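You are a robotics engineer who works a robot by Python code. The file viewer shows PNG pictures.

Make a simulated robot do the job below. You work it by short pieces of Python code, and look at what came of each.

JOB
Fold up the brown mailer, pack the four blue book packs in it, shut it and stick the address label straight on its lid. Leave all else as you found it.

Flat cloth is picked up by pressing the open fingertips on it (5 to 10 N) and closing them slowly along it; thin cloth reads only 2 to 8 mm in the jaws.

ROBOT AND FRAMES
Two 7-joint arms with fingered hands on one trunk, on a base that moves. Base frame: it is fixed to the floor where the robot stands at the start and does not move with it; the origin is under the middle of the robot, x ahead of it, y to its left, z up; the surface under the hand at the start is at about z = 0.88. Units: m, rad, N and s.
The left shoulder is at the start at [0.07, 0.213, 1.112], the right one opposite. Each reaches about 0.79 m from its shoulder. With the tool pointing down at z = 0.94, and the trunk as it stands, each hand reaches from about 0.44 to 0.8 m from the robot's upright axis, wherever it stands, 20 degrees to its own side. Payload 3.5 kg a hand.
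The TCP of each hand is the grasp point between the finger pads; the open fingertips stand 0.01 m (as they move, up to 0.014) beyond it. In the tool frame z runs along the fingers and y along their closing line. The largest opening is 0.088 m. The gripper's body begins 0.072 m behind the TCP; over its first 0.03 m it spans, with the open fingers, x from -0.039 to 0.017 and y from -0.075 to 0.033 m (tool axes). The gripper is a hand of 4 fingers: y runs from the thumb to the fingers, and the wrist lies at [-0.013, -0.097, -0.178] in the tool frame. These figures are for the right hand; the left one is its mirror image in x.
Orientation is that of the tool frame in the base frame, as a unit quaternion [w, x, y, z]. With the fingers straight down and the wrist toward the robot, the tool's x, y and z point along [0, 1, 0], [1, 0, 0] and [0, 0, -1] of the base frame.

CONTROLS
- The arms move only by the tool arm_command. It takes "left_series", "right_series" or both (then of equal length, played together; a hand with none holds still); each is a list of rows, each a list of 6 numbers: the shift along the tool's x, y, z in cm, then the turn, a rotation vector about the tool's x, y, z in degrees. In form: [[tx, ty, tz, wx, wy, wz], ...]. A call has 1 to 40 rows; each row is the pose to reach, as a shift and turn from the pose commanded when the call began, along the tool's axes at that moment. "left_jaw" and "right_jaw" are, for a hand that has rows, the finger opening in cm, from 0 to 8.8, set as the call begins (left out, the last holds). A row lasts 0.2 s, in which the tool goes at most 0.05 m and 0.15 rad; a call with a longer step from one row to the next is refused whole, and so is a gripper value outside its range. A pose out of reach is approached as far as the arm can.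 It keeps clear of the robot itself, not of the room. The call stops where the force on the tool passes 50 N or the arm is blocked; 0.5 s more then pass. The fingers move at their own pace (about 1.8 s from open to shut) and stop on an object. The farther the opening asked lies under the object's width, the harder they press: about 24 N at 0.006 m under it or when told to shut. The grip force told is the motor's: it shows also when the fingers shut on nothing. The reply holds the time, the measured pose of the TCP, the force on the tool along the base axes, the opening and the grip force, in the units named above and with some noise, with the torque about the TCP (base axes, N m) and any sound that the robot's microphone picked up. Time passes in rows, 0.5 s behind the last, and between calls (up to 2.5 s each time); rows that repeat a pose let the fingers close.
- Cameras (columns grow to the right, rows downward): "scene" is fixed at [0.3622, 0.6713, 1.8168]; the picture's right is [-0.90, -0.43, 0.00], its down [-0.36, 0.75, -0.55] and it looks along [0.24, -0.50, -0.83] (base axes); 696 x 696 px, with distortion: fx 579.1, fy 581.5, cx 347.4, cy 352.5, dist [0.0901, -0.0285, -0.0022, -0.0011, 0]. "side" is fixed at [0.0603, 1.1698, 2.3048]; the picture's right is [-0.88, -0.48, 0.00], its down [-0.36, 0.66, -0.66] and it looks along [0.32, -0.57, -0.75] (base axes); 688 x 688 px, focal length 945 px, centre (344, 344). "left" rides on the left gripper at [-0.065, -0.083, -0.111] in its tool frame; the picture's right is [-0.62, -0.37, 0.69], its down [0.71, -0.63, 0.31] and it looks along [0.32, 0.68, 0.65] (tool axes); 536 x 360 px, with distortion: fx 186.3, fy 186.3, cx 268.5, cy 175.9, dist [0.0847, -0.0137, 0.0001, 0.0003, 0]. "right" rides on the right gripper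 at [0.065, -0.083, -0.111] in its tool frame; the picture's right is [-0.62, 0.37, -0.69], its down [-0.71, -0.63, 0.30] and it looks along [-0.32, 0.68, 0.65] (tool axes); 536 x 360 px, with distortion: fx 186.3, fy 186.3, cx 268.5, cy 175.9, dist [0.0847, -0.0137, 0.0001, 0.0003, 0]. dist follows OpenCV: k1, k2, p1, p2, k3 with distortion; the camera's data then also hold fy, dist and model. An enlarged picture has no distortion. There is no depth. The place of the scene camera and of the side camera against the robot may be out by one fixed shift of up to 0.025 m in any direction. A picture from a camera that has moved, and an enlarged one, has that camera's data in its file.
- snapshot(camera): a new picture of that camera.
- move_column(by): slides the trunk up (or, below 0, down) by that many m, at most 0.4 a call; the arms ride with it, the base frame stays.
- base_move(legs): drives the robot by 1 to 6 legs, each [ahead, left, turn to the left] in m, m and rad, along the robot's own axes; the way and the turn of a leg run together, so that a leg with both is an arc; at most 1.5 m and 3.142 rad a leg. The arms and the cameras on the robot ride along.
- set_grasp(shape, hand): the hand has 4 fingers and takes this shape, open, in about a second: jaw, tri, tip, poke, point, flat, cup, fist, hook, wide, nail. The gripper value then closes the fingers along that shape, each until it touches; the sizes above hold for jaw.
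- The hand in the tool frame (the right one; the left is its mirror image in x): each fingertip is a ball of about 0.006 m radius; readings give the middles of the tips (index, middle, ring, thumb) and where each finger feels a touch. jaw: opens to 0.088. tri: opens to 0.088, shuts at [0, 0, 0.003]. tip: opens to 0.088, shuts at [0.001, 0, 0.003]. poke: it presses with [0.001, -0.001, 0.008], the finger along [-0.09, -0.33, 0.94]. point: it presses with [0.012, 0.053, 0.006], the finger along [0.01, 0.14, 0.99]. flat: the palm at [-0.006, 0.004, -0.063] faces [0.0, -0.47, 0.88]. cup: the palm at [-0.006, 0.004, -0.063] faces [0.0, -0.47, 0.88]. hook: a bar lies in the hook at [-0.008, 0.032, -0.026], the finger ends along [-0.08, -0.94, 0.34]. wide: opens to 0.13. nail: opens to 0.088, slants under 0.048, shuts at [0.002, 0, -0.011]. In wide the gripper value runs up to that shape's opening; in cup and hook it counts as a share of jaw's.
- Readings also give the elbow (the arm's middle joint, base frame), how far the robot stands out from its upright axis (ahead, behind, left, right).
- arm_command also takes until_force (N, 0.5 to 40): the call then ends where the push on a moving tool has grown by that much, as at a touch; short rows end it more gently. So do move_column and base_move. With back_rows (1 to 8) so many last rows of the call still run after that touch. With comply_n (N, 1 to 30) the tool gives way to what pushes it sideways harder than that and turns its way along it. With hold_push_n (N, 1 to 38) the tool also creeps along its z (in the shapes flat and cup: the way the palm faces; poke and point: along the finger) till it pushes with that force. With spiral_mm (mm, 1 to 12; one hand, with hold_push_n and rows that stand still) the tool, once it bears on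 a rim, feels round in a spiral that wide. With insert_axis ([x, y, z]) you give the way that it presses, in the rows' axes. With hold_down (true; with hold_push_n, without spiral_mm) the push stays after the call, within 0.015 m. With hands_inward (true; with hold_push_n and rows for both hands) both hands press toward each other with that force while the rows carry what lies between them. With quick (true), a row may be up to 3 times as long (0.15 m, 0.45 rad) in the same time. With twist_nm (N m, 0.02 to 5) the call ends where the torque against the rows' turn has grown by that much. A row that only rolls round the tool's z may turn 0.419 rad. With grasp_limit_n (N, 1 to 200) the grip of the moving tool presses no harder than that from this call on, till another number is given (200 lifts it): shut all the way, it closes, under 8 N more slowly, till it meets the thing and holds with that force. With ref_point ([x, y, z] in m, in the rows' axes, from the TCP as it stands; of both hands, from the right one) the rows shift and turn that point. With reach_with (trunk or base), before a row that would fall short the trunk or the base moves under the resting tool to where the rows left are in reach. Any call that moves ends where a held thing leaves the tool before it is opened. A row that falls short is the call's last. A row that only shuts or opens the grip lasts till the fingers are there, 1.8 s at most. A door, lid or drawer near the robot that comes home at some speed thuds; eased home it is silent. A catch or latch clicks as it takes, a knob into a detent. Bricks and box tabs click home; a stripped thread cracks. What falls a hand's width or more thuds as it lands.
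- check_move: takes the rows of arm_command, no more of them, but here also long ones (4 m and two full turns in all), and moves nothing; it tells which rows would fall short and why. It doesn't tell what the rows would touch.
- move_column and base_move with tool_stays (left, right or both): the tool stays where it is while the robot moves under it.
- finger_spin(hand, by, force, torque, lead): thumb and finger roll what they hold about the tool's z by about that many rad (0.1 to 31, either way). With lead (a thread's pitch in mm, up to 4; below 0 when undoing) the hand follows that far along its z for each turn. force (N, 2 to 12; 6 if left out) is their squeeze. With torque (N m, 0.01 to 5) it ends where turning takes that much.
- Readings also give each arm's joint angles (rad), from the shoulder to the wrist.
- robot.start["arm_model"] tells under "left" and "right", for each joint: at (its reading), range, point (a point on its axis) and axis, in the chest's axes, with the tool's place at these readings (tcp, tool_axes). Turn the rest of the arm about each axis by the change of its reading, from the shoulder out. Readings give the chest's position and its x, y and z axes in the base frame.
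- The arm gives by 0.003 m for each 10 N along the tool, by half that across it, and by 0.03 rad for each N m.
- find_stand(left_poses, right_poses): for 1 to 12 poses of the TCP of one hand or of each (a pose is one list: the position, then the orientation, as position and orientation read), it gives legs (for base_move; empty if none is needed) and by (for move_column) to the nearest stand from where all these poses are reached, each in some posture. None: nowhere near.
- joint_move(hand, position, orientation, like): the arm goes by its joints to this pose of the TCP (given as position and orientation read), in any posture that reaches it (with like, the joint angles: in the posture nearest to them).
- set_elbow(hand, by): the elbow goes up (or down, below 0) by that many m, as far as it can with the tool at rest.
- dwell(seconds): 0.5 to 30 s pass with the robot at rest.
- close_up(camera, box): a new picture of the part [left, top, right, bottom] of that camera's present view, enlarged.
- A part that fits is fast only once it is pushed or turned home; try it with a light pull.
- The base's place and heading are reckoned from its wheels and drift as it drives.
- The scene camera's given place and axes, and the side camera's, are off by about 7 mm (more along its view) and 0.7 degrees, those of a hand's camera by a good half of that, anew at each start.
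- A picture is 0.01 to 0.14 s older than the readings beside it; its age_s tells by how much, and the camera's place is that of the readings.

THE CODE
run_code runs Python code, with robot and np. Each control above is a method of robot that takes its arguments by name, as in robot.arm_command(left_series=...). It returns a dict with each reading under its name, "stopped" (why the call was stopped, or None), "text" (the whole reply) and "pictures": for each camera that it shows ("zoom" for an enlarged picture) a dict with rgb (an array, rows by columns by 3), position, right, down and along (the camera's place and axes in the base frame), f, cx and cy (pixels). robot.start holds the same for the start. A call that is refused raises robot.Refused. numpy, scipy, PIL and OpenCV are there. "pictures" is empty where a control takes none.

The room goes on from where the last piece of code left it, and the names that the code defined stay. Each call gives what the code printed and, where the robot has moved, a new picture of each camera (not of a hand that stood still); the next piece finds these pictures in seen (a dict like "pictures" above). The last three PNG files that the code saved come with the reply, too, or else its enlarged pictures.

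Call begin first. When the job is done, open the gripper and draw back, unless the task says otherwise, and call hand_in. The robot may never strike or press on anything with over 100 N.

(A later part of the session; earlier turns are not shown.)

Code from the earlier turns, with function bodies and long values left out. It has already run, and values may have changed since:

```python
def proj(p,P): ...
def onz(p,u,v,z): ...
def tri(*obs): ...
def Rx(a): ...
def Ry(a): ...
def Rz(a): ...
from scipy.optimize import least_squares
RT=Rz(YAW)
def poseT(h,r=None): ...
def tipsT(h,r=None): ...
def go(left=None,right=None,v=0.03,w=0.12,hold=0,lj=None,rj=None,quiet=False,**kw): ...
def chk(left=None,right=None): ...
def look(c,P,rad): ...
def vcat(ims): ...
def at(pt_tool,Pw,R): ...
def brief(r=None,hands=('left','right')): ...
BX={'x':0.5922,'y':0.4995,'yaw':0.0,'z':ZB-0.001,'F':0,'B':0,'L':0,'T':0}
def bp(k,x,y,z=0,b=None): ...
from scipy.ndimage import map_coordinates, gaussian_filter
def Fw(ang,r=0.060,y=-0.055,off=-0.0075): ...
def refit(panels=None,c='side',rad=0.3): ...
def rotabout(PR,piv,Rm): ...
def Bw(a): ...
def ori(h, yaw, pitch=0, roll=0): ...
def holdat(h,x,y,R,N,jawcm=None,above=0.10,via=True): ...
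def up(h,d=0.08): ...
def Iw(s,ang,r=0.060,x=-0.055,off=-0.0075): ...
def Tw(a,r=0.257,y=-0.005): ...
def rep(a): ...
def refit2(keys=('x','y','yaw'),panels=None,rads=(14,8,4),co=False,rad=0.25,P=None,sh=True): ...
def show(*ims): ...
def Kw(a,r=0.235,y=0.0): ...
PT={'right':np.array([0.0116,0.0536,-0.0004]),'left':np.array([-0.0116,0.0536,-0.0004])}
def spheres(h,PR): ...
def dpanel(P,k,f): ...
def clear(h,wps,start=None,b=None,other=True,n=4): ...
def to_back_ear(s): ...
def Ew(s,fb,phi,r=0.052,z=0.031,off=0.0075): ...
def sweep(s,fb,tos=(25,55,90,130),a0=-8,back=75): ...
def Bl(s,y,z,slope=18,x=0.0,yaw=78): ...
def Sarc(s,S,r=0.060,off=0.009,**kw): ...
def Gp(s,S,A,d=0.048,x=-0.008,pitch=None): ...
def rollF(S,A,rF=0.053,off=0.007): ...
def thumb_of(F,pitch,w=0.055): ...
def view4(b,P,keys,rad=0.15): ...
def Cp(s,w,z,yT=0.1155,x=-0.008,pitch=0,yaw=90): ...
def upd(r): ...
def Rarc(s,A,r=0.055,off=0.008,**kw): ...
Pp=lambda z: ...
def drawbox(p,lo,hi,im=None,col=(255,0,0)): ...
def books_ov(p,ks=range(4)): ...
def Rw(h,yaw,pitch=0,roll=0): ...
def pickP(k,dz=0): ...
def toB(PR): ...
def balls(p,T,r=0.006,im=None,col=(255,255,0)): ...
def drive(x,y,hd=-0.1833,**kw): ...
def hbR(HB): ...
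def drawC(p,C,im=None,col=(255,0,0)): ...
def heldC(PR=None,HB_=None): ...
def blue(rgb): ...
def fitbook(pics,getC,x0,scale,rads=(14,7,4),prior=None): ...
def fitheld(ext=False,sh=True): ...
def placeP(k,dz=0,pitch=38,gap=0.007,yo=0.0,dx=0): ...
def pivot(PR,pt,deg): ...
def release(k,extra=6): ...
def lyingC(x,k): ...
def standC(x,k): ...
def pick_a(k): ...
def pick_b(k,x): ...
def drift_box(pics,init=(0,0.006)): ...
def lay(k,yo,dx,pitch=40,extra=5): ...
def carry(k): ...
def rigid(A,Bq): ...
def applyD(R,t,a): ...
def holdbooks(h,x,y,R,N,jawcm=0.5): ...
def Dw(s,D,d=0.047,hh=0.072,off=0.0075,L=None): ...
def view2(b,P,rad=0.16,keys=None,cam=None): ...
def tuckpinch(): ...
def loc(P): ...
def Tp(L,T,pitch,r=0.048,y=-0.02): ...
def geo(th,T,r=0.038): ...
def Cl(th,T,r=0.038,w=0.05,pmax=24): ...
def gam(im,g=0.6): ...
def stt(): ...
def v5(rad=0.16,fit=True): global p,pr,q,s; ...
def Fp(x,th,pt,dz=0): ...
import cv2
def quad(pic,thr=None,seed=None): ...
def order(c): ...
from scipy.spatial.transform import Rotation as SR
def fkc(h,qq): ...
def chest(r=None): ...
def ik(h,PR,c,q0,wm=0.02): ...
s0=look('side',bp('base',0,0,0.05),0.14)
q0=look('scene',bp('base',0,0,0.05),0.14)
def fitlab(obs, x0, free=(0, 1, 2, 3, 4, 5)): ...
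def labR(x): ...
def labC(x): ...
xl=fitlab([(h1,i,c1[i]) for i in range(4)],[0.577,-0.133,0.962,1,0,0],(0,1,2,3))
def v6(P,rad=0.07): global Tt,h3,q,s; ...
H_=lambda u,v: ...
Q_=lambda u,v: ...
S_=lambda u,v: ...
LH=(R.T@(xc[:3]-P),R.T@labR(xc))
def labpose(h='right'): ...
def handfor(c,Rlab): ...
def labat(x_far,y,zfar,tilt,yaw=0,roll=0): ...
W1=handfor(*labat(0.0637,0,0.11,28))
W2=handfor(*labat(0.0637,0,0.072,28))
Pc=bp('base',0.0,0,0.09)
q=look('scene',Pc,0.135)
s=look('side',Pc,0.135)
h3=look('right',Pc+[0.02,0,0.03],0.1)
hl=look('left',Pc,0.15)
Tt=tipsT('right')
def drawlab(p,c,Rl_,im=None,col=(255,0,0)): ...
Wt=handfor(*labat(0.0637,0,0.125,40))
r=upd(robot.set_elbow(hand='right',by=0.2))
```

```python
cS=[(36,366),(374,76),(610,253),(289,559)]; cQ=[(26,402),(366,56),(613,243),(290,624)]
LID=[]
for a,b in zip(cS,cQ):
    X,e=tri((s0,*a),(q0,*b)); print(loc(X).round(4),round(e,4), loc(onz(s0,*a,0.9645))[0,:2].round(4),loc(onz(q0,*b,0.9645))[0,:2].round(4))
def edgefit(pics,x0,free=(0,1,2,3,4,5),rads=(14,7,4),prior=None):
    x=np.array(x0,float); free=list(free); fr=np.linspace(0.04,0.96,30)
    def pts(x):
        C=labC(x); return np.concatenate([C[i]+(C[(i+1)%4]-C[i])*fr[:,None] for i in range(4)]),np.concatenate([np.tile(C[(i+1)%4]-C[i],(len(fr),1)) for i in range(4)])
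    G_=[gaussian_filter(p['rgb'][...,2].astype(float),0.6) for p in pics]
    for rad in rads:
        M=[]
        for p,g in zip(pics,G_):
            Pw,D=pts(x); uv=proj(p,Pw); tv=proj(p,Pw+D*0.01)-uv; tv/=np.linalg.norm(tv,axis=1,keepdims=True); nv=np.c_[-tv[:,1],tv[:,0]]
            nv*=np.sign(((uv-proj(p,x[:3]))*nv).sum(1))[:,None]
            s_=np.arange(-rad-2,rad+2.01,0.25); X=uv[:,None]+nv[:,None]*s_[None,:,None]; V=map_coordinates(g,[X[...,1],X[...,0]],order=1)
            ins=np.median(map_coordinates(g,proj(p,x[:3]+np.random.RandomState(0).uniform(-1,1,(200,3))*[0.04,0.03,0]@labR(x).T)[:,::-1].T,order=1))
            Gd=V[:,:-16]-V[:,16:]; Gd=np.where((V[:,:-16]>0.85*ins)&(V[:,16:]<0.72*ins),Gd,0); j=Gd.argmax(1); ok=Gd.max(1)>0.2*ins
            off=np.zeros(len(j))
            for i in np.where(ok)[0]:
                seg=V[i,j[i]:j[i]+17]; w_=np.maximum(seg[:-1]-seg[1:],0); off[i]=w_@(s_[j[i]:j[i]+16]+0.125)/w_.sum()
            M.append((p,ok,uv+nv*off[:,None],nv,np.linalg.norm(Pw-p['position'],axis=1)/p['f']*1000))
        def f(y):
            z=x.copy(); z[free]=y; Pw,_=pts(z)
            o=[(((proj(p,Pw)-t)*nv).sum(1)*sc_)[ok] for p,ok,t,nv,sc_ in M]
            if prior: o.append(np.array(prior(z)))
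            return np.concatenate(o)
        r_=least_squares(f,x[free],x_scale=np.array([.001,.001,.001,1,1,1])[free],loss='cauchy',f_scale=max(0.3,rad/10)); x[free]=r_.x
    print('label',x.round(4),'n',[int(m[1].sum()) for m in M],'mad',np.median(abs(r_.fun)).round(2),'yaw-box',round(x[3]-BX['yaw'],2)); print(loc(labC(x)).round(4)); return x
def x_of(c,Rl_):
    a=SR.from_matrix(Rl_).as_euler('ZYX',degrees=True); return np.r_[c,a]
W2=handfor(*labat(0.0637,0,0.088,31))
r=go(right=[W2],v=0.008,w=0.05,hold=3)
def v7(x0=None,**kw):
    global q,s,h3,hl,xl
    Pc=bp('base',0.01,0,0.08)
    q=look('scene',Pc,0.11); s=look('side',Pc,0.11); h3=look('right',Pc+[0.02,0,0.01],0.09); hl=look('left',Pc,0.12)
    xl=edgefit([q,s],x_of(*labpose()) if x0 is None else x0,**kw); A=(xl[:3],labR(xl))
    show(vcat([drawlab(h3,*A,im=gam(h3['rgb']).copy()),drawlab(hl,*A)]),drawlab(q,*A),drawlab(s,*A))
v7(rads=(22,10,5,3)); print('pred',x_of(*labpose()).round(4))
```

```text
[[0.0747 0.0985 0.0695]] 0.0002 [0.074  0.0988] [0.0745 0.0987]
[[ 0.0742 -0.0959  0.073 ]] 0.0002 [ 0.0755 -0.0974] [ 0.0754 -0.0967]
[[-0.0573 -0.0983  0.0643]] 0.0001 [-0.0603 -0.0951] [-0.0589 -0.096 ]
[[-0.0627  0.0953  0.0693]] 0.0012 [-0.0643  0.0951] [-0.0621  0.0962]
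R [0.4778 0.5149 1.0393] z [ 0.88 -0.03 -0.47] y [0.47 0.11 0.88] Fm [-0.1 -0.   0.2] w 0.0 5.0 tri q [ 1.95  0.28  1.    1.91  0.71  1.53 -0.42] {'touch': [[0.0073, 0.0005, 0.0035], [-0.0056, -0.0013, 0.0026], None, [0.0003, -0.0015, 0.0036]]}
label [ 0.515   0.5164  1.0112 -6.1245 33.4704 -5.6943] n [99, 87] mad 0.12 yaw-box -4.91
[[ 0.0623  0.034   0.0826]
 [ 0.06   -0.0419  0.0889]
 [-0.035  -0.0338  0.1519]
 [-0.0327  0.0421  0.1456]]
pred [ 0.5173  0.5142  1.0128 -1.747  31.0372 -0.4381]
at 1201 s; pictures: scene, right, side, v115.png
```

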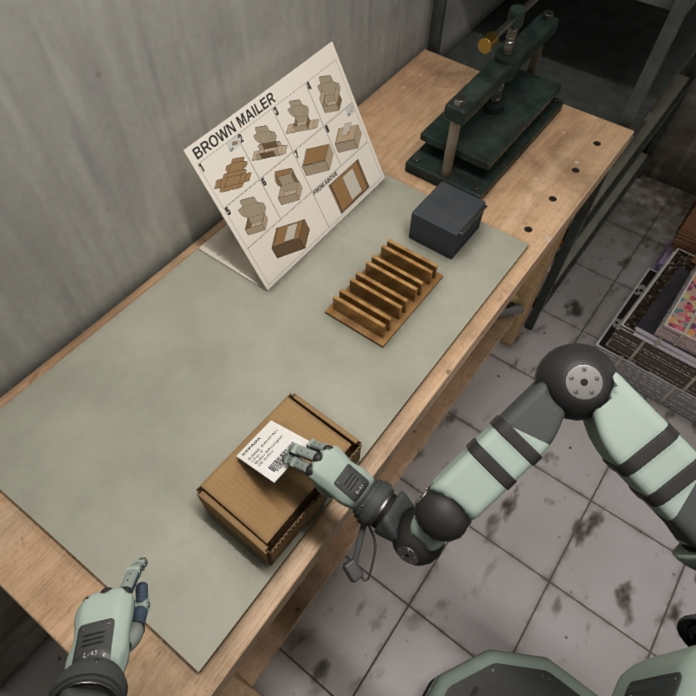

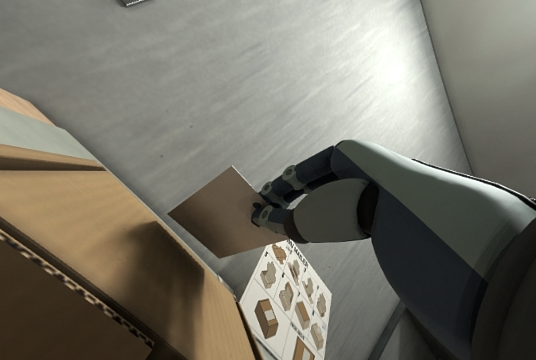

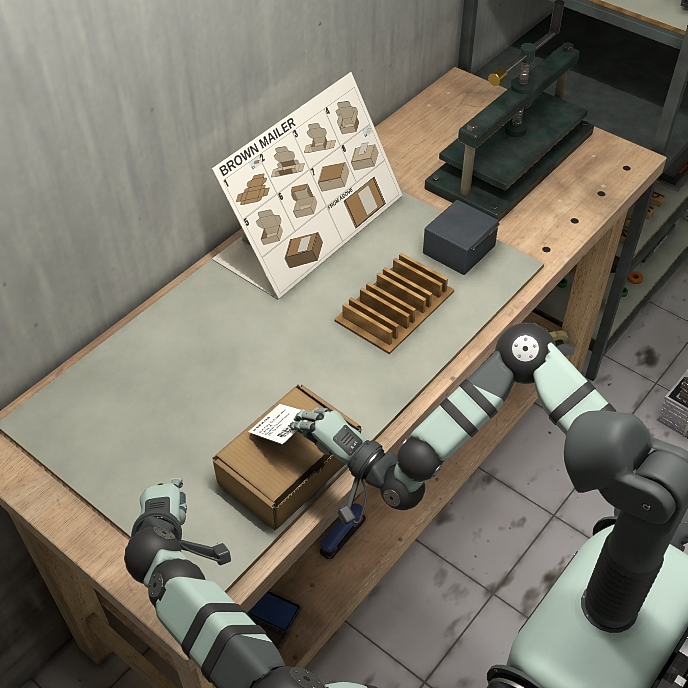

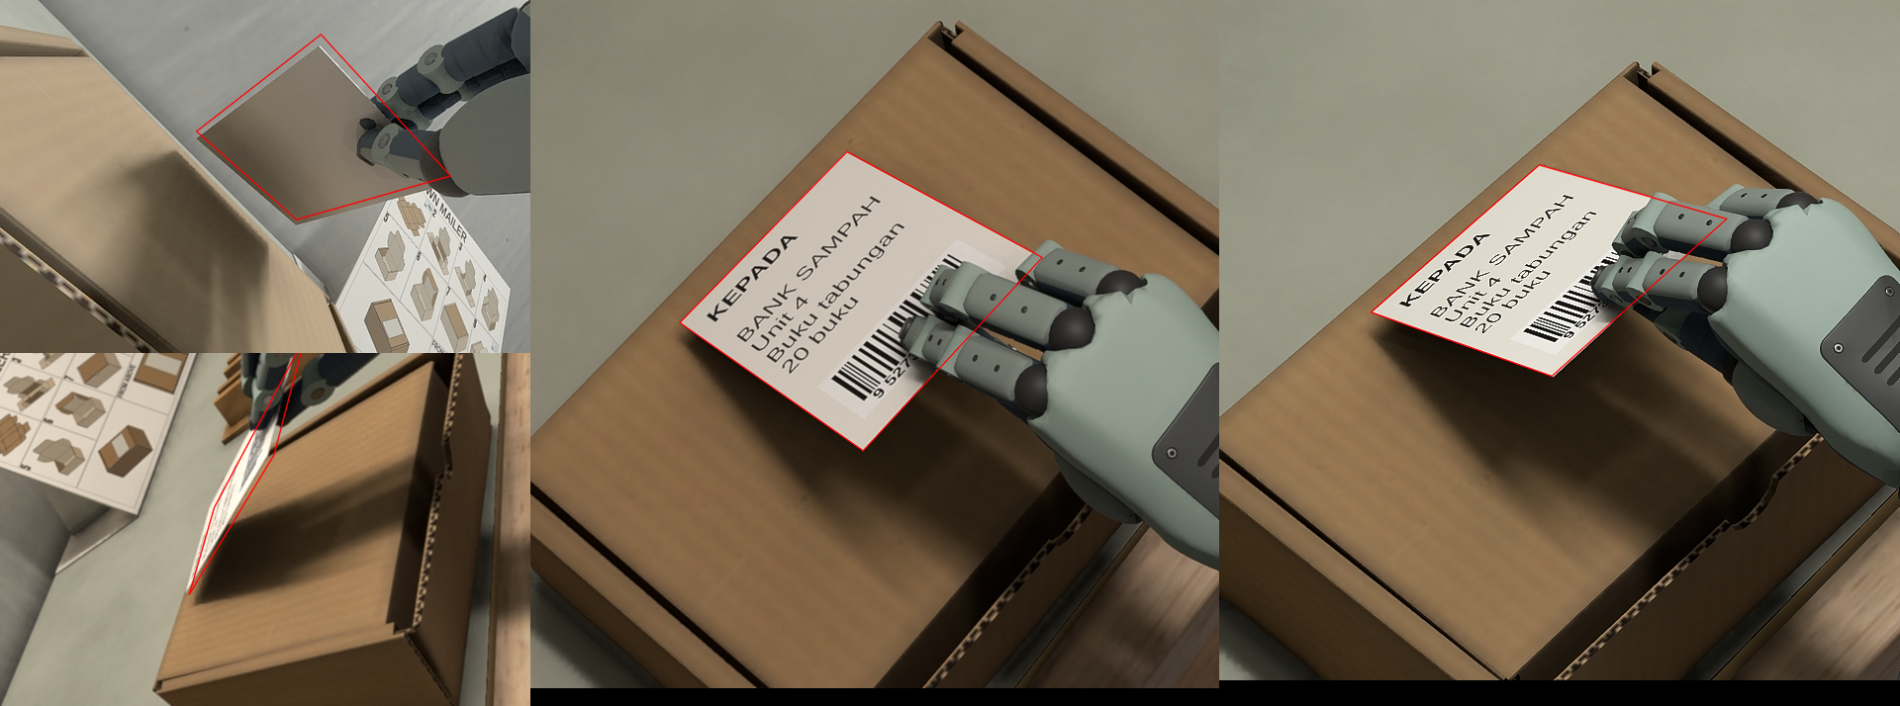

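```python
def edgeline(p,A,B,z,rad=7,ch=0,sign=None):
    g=gaussian_filter(p['rgb'].astype(float)@np.array(ch,float),0.7); A=bp('base',*A,z); B=bp('base',*B,z); out=[]
    for f in np.linspace(0,1,50):
        X=A+(B-A)*f; uv=proj(p,X)[0]; t=proj(p,X+(B-A)*0.01)[0]-uv; t/=np.linalg.norm(t); n=np.array([-t[1],t[0]])
        s_=np.arange(-rad,rad+.01,0.25); Y=uv+n*s_[:,None]; V=map_coordinates(g,[Y[:,1],Y[:,0]],order=1); G=abs(np.gradient(V)); G=np.maximum(G-0.6*G.max(),0)
        out.append(onz(p,*(uv+n*(G@s_/G.sum())),A[2]))
    L=loc(np.array(out))[:,:2]; vx,vy,x0,y0=cv2.fitLine(np.float32(L*1000),cv2.DIST_HUBER,0.3,0.001,0.001).ravel()
    ang=(np.degrees(np.arctan2(vy,vx))+45)%90-45; res=(L*1000-[x0,y0])@[-vy,vx]
    return round(float(ang),2),round(float(x0)/1000,4),round(float(y0)/1000,4),round(float(np.median(abs(res))),2)
for p_ in (q0,s0):
    print('back',edgeline(p_,(0.075,-0.09),(0.075,0.09),0.0705,ch=[1,0,-1]),'front',edgeline(p_,(-0.060,-0.085),(-0.061,0.085),0.068,ch=[1,0,0]),
     'right',edgeline(p_,(0.065,-0.097),(-0.05,-0.097),0.069,rad=5,ch=[1,0,0]))
```

```text
back (0.5, 0.0768, 0.0146, 0.03) front (0.53, -0.0594, -0.0111, 0.03) right (-0.11, -0.0019, -0.0973, 0.02)
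back (0.49, 0.0768, 0.0055, 0.02) front (0.51, -0.0601, 0.0138, 0.05) right (-0.4, 0.0, -0.0977, 0.02)
at 1201 s; pictures: none, as the robot has not moved
```

```python
def setLH():
    global LH
    P,R=poseT('right'); LH=(R.T@(xl[:3]-P),R.T@labR(xl)); print('pinch in label',(labR(xl).T@(P+R@[0,0,0.003]-xl[:3])).round(4))
setLH()
W2=handfor(*labat(0.0648,-0.0003,0.080,31,0.5))
r=go(right=[W2],v=0.005,w=0.03,hold=3,until_force=2)
v7(rads=(12,6,3)); print('pred',x_of(*labpose()).round(4))
```

```text
pinch in label [-0.0433 -0.0056  0.0028]
R [0.477  0.5099 1.0297] z [ 0.9   0.05 -0.43] y [0.42 0.05 0.9 ] Fm [-0.   0.4 -0.3] w 0.0 4.6 tri q [ 2.02  0.21  0.82  1.91  0.62  1.57 -0.23] {'touch': [[0.0059, 0.0004, 0.0025], [-0.0061, -0.001, 0.0032], None, [0.0007, -0.0009, 0.0035]]}
label [ 0.5165  0.516   1.0037 -0.7357 31.7106  0.2457] n [100, 90] mad 0.1 yaw-box 0.48
[[ 0.0635  0.0383  0.0798]
 [ 0.064  -0.0379  0.0795]
 [-0.0332 -0.0387  0.1396]
 [-0.0337  0.0375  0.1399]]
pred [ 0.5153  0.5153  1.0036 -0.4419 31.1824  0.0255]
at 1203 s; pictures: scene, right, side, v116.png
```

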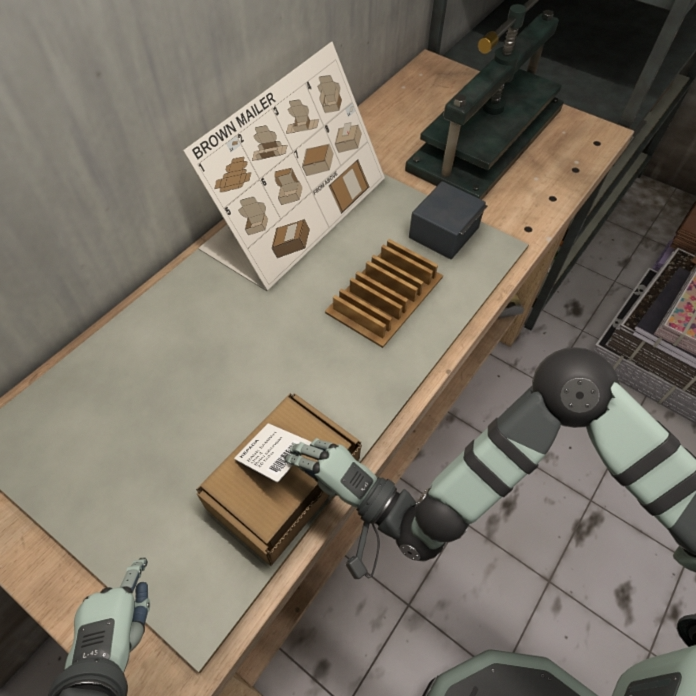

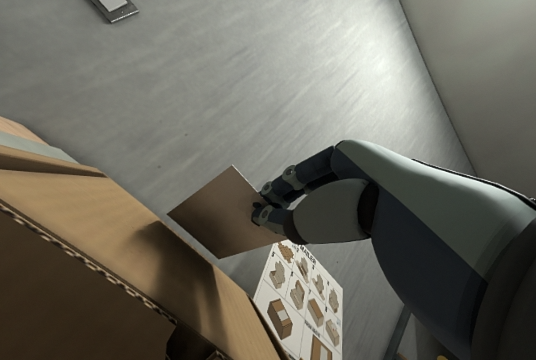

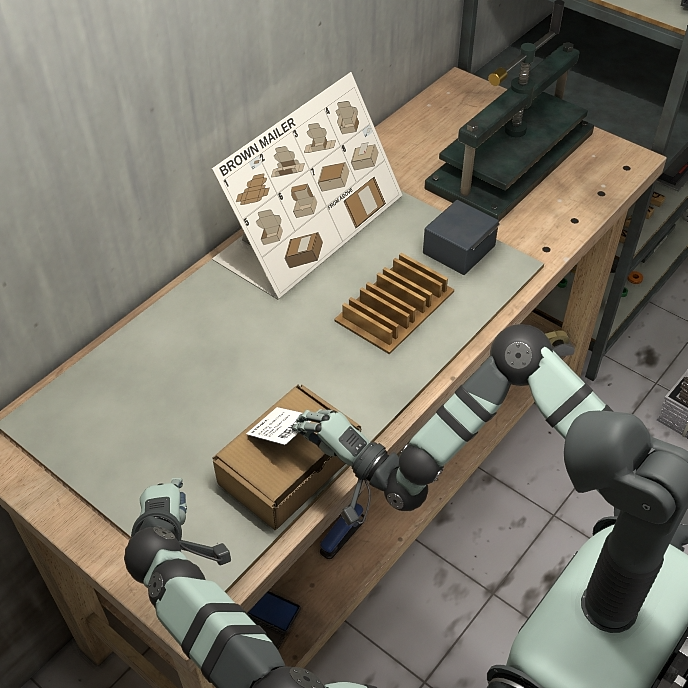

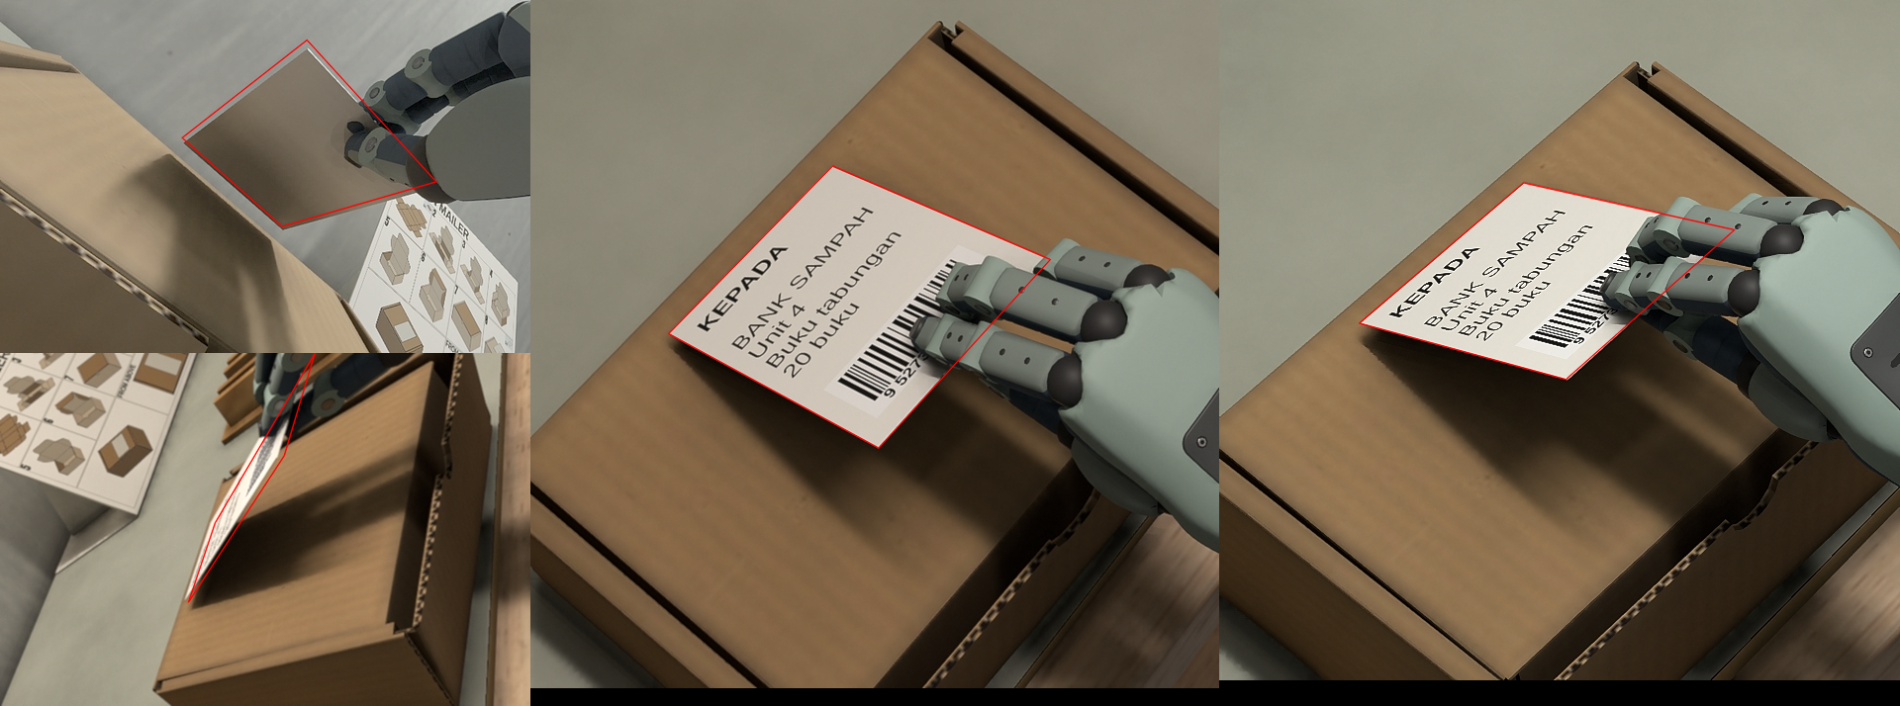

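```python
setLH()
P,R=poseT('right'); pin0=P+R@[0,0,0.003]; Rh0=R.copy(); Rb=Rz(BX['yaw']+0.5)
def arc(a,dp=0,xf=0.0648,zf=0.0705,dx=0,dz=0):
    f=lambda a,xf,zf:np.array([xf-0.1005*np.cos(np.radians(a)),0,zf+0.1005*np.sin(np.radians(a))])
    d=f(a,xf,zf)-f(31.7,0.0637,0.0797)+[dx,0,dz]
    return at([0,0,0.003],pin0+Rb@d,Rb@Ry(dp)@Rb.T@Rh0)
r=go(right=[arc(31.7),arc(27,1),arc(22,2),arc(18,3.5)],v=0.003,w=0.03,hold=3,until_force=2.5)
x0=x_of(*labat(0.0648,0,0.0705,18,0.5))
v7(x0,rads=(14,7,3))
```

```text
pinch in label [-0.0443 -0.0065  0.0017]
R [0.469  0.5113 0.9968] z [ 0.88  0.05 -0.48] y [0.47 0.05 0.88] Fm [0.1 0.6 0.2] w 0.0 5.2 tri q [ 1.95  0.22  0.83  1.92  0.61  1.58 -0.24] {'touch': [[0.0069, 0.0002, 0.0055], [-0.0073, -0.0005, 0.0049], None, [0.0004, -0.0008, 0.0027]]}
label [ 0.5128  0.5164  0.9827 -1.2459 17.2454  0.3162] n [98, 91] mad 0.12 yaw-box -0.03
[[ 0.0661  0.0381  0.0719]
 [ 0.0659 -0.0381  0.0715]
 [-0.0432 -0.038   0.1054]
 [-0.0431  0.0382  0.1058]]
at 1206 s; pictures: scene, right, side, v117.png
```

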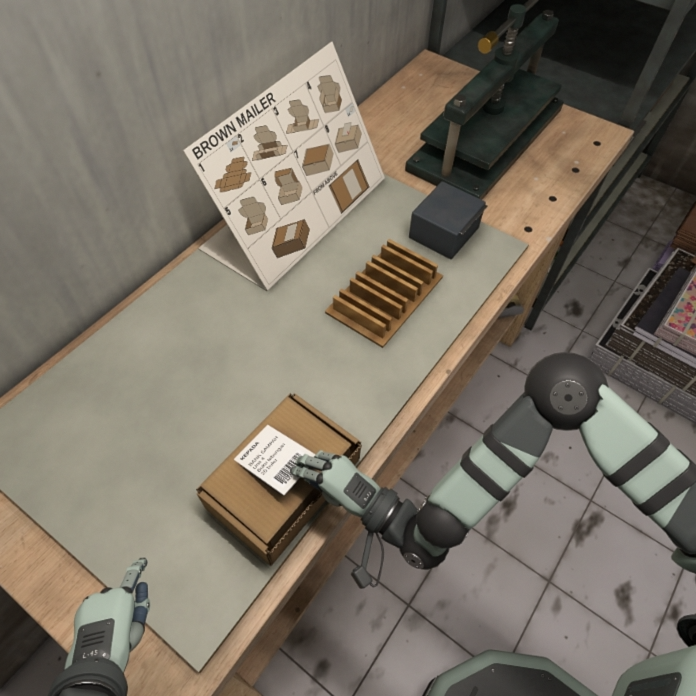

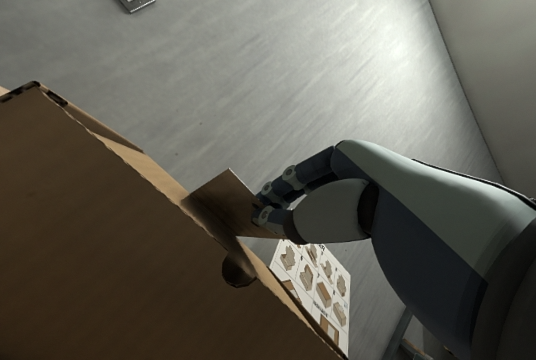

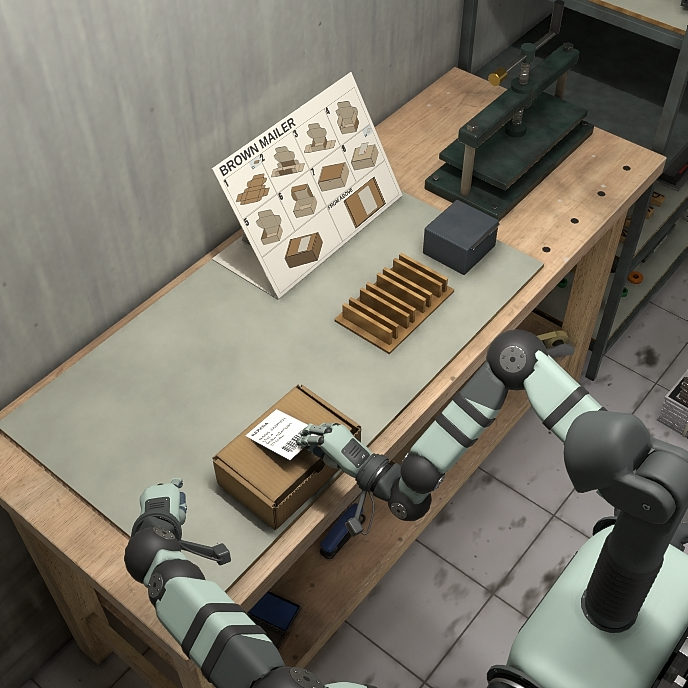

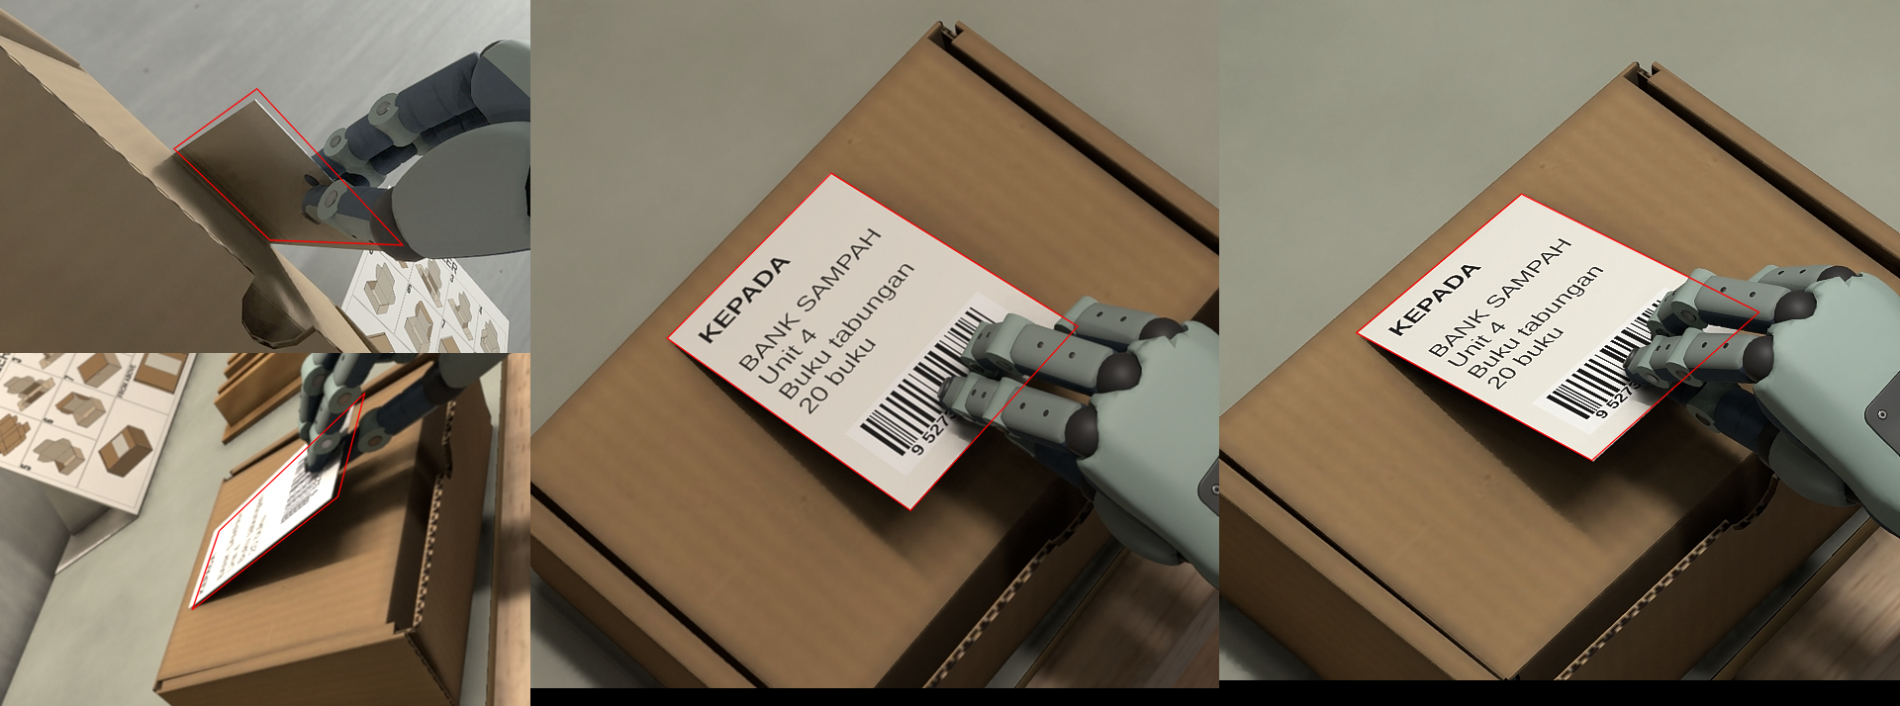

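```python
A=arc(14.5,4,xf=0.064); A=(A[0]+[0,-0.0006,0],A[1])
r=go(right=[A],v=0.002,w=0.03,hold=2,until_force=2)
OFF=np.array([0.001,-0.006,0.002])
Rp=Rw('left',55,15)
def Lp(x,y,z,R_=None): return at(PT['left'],bp('base',x,y,z)+OFF,Rp if R_ is None else R_)
Wl=[Lp(0.056,0.05,0.15),Lp(0.056,0.0,0.11),Lp(0.056,0,0.092)]
chk(left=Wl); clear('left',Wl,n=5)
```

```text
R [0.4649 0.5088 0.9947] z [ 0.87  0.04 -0.49] y [0.49 0.06 0.87] Fm [-0.1  0.   0.4] w 0.0 4.6 tri q [ 1.95  0.22  0.83  1.93  0.62  1.57 -0.26] {'touch': [[0.007, 0.0003, 0.0053], [-0.0056, 0.0003, 0.0054], None, [0.0001, -0.0007, 0.0027]]}
every row is in reach
left fingertips at the last pose, as now bent (base frame): [[0.64, 0.4, 0.989], [0.63, 0.471, 1.02], [0.641, 0.479, 1.023], [0.624, 0.427, 1.004]]
clear [(('palm', 'P_L'), 65, 0.96), (('palm2', 'P_L'), 67, 0.96), (('palm2', 'P_Dl'), 67, 0.96), (('palm2', 'P_R1l'), 68, 0.96), (('palm2', 'P_R2l'), 68, 0.96)]
at 1208 s; pictures: scene, right, side
```

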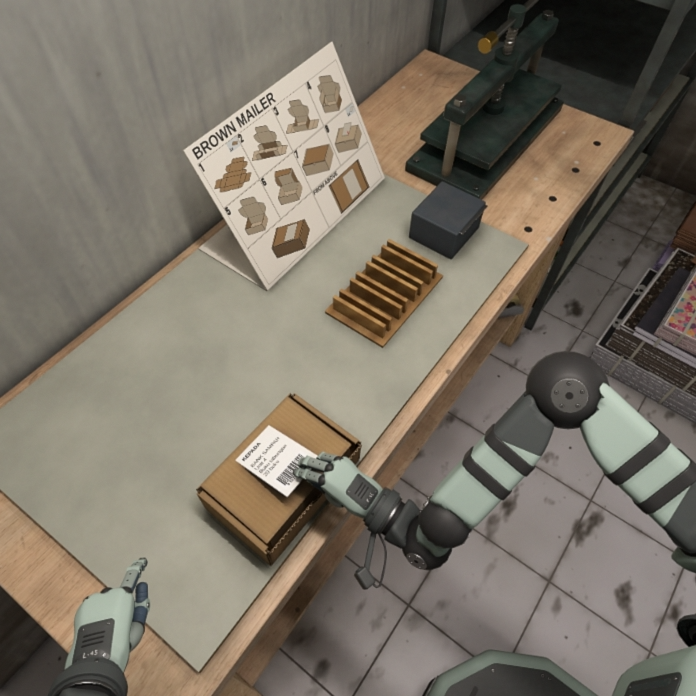

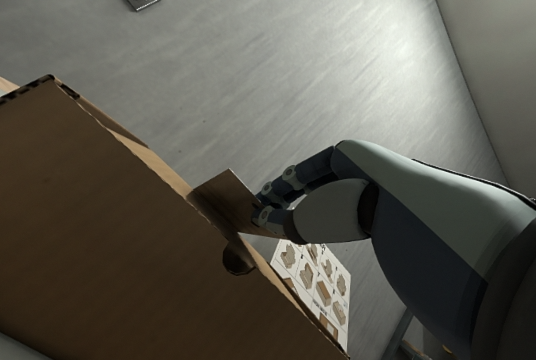

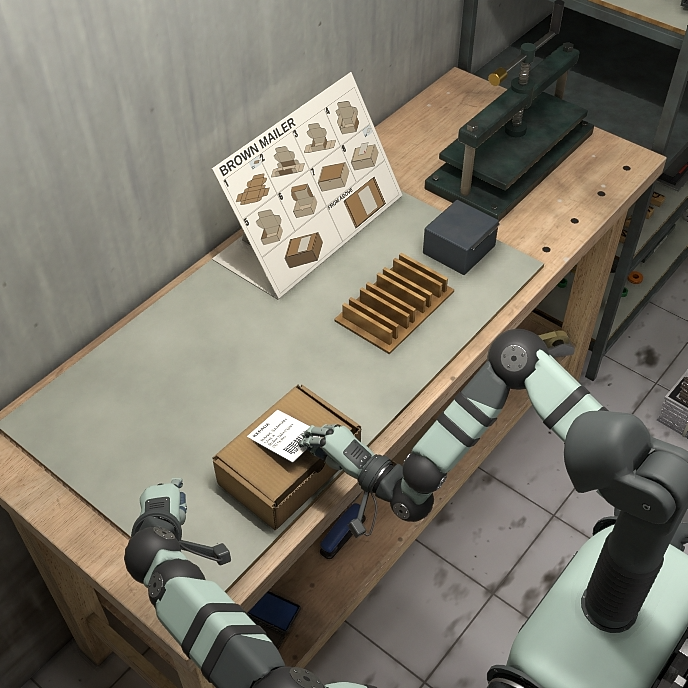

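```python
v7(x_of(*labat(0.0648,0,0.0715,15,0.5)),rads=(10,5,3)); xl_a=xl.copy()
r=go(left=Wl[:2],v=0.015,w=0.08); r=go(left=Wl[2:],v=0.005,hold=2,until_force=2)
Pc=bp('base',0.04,0,0.08); Tt=tipsT('left'); print(loc(Tt-OFF).round(4))
q=look('scene',Pc,0.11); s=look('side',Pc,0.11); hl=look('left',Pc,0.08); h3=look('right',Pc,0.08)
show(vcat([gam(h3['rgb']),hl['rgb']]),balls(q,Tt[:1]-OFF),balls(s,Tt[:1]-OFF))
```

```text
label [ 0.5098  0.5152  0.9807 -0.5875 15.1802  0.2975] n [98, 91] mad 0.12 yaw-box 0.63
[[ 0.0632  0.0375  0.0719]
 [ 0.0639 -0.0387  0.0715]
 [-0.0464 -0.0399  0.1014]
 [-0.0471  0.0363  0.1018]]
L [0.5376 0.5571 0.9937] z [ 0.15 -0.22 -0.96] y [ 0.55 -0.79  0.27] F [-0.2 -0.9  0.9] w 0.0805 0.1 point q [ 2.    0.14  0.64  1.   -0.12 -0.52 -0.91] 
L [0.5372 0.5601 0.9724] z [ 0.14 -0.21 -0.97] y [ 0.55 -0.79  0.26] Fm [ 0.1  0.  -0.2] w 0.0805 0.1 point q [ 1.96  0.13  0.62  0.99 -0.13 -0.5  -0.92] 
[[0.0535 0.0027 0.0895]
 [0.0293 0.0695 0.1213]
 [0.0385 0.0796 0.1253]
 [0.0329 0.0264 0.1058]]
at 1214 s; pictures: scene, left, side, v118.png, v119.png
```

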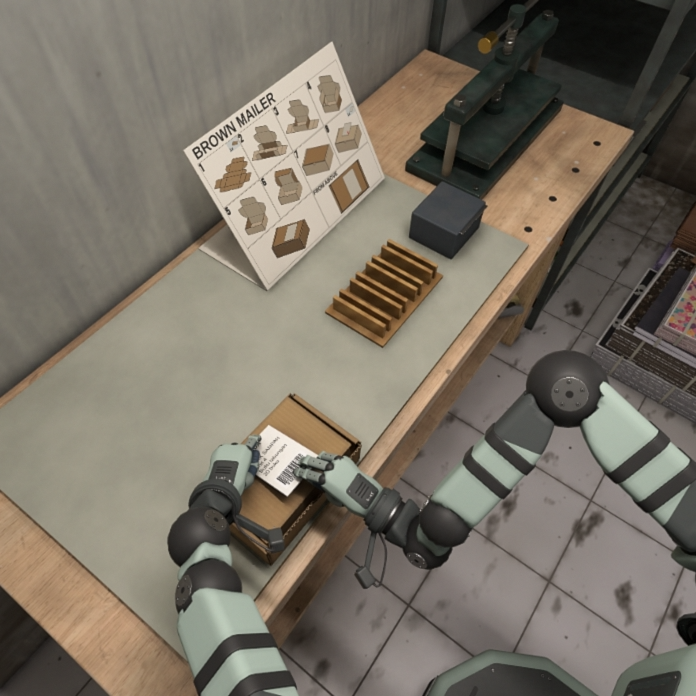

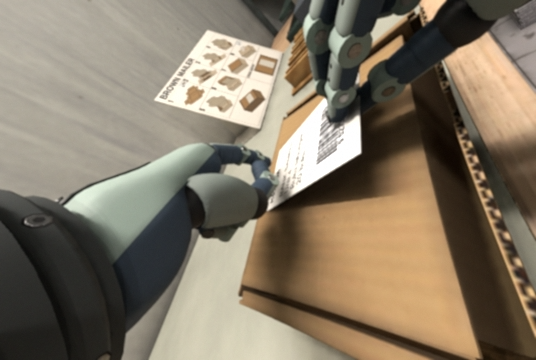

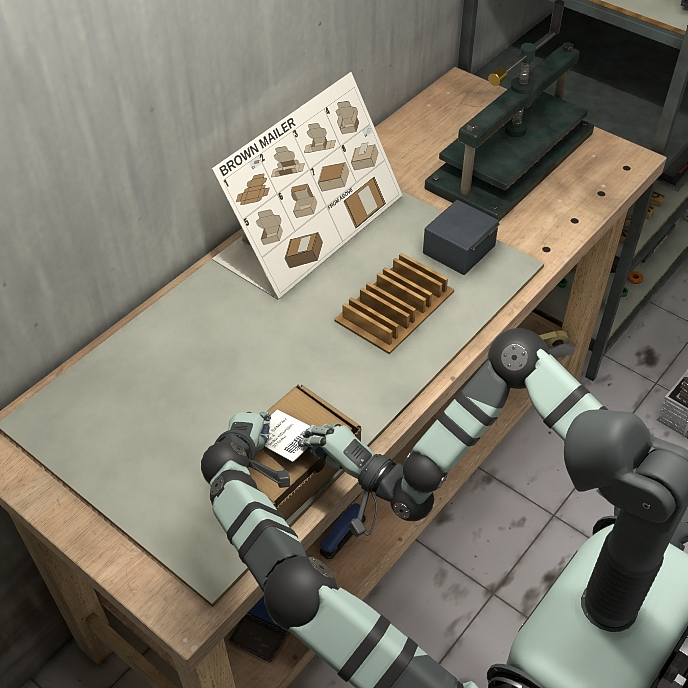

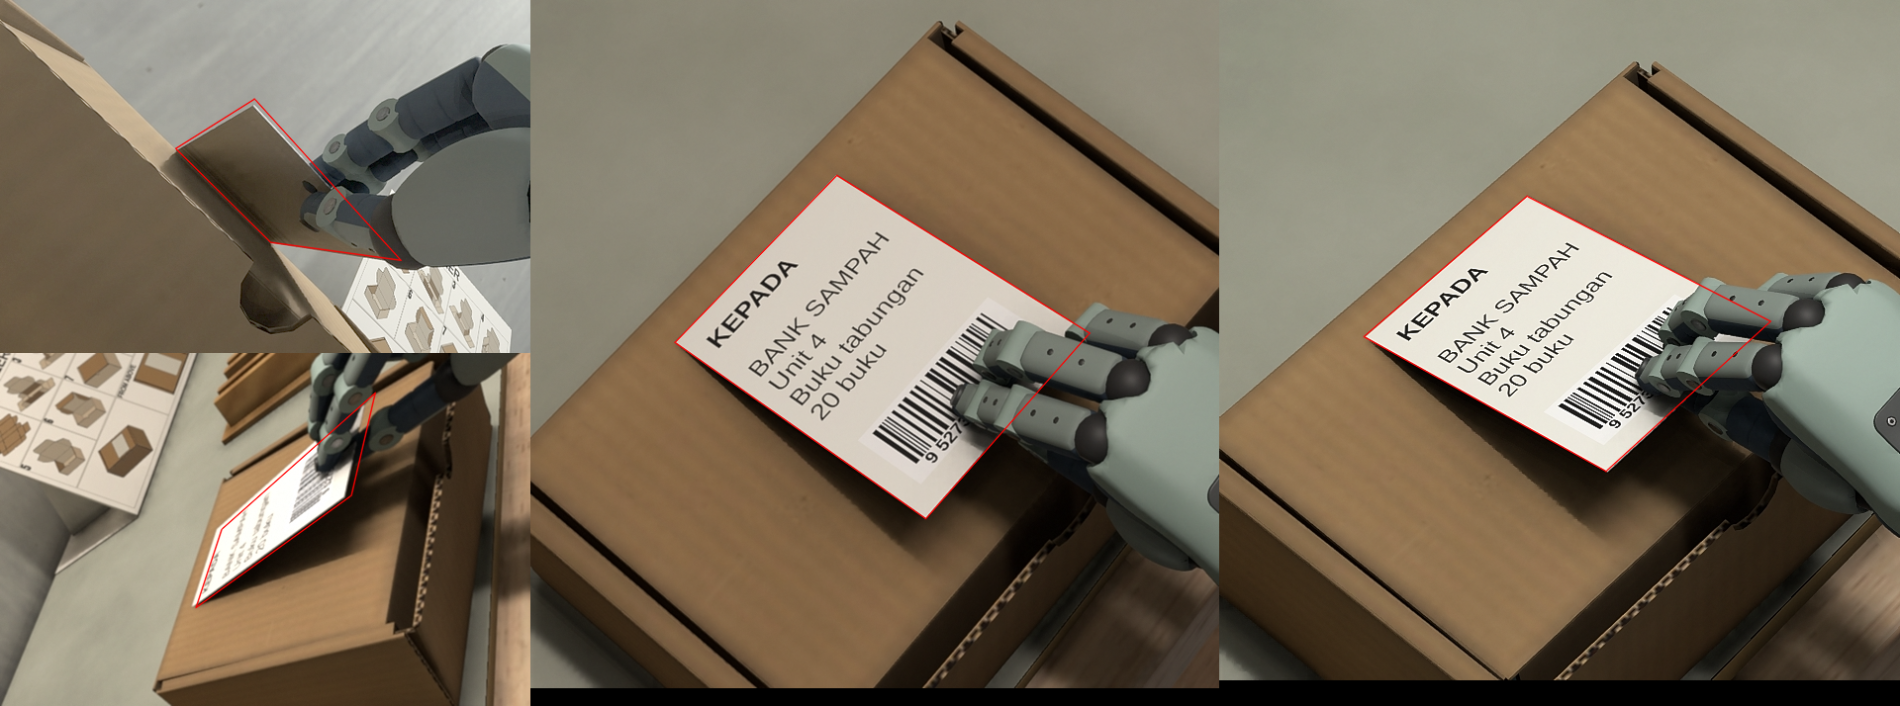

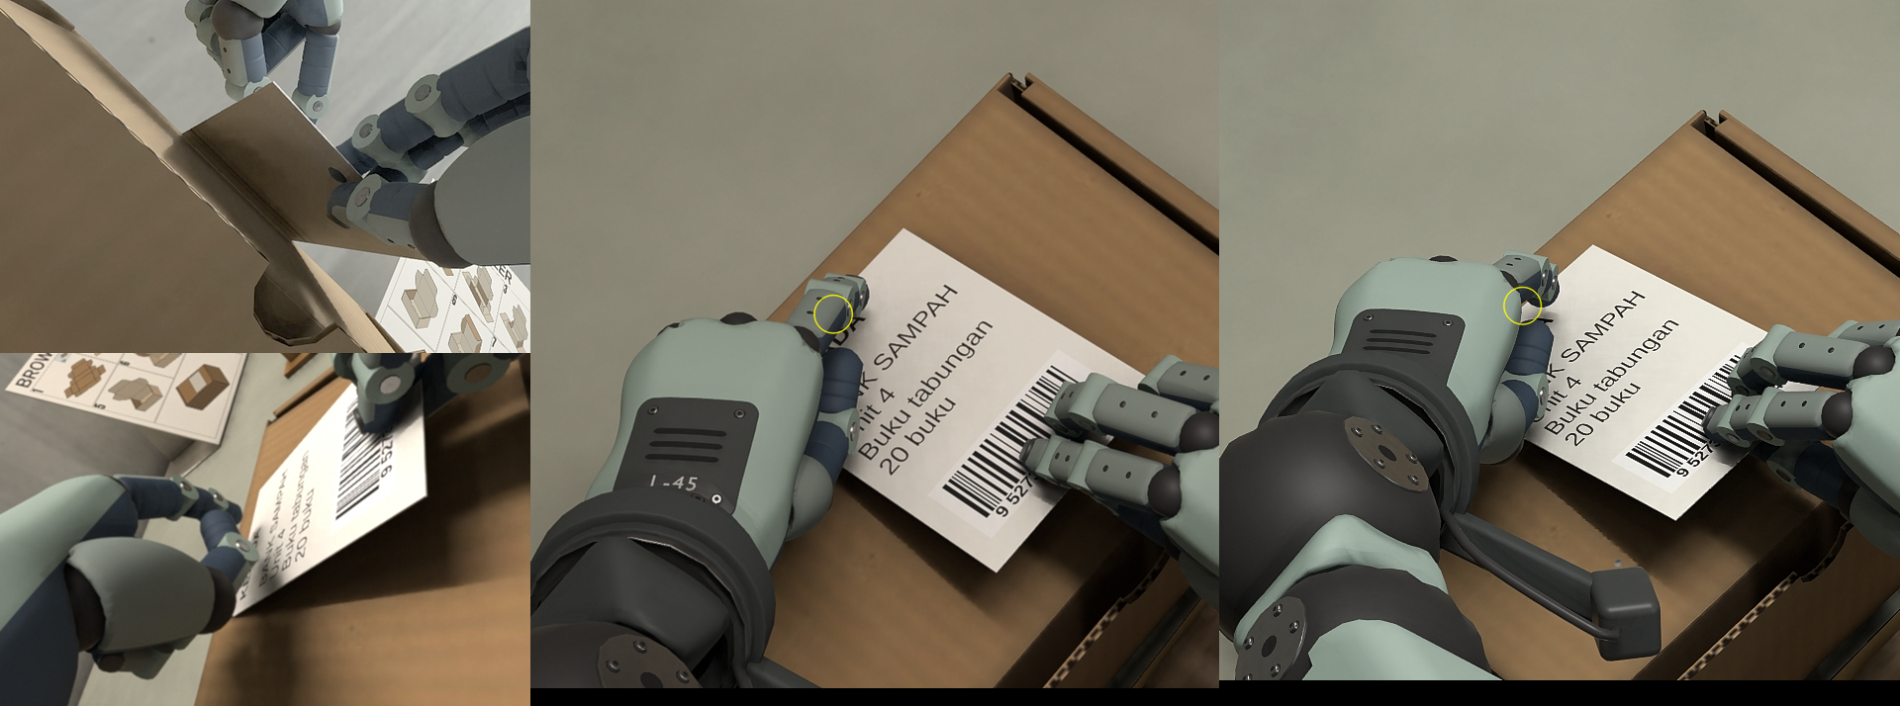

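```python
r=go(left=[Lp(0.0555,0.0,0.085)],v=0.002,hold=1,until_force=1.5); print(loc(tipsT('left')-OFF)[0].round(4))
r=upd(robot.arm_command(left_series=[[0]*6]*10,hold_push_n=1.5,hold_down=True)); brief(r); print(loc(tipsT('left')-OFF)[0].round(4))
def v8():
    global q,s,hl,h3
    Pc=bp('base',0.01,0,0.08)
    q=look('scene',Pc,0.11); s=look('side',Pc,0.11); hl=look('left',Pc,0.09); h3=look('right',Pc,0.08)
    A=labat(0.0637,-0.0005,0.0717,-1.1,0.55)
    show(vcat([gam(h3['rgb']),hl['rgb']]),drawlab(q,*A),drawlab(s,*A))
v8()
```

```text
L [0.5402 0.5574 0.9674] z [ 0.15 -0.21 -0.97] y [ 0.55 -0.79  0.25] F [ 0.6 -0.4  0.4] w 0.0805 0.0 point q [ 1.95  0.13  0.62  0.98 -0.13 -0.49 -0.93] 
[0.0565 0.     0.0842]
L [0.5405 0.5551 0.9609] z [ 0.15 -0.21 -0.97] y [ 0.55 -0.79  0.25] Fm [-0.3  0.2  0. ] w 0.0805 0.1 point q [ 1.94  0.12  0.62  0.97 -0.14 -0.49 -0.93] 
R [0.4663 0.5093 0.994 ] z [ 0.87  0.05 -0.49] y [0.49 0.06 0.87] Fm [-0.   0.   0.2] w 0.0 4.6 tri q [ 1.95  0.23  0.84  1.93  0.62  1.57 -0.26] {'touch': [[0.0077, 0.0002, 0.0042], [-0.0062, 0.0007, 0.005], None, [0.0007, -0.0004, 0.0012]]}
[ 0.0569 -0.0023  0.0777]
at 1217 s; pictures: scene, left, side, v120.png
```

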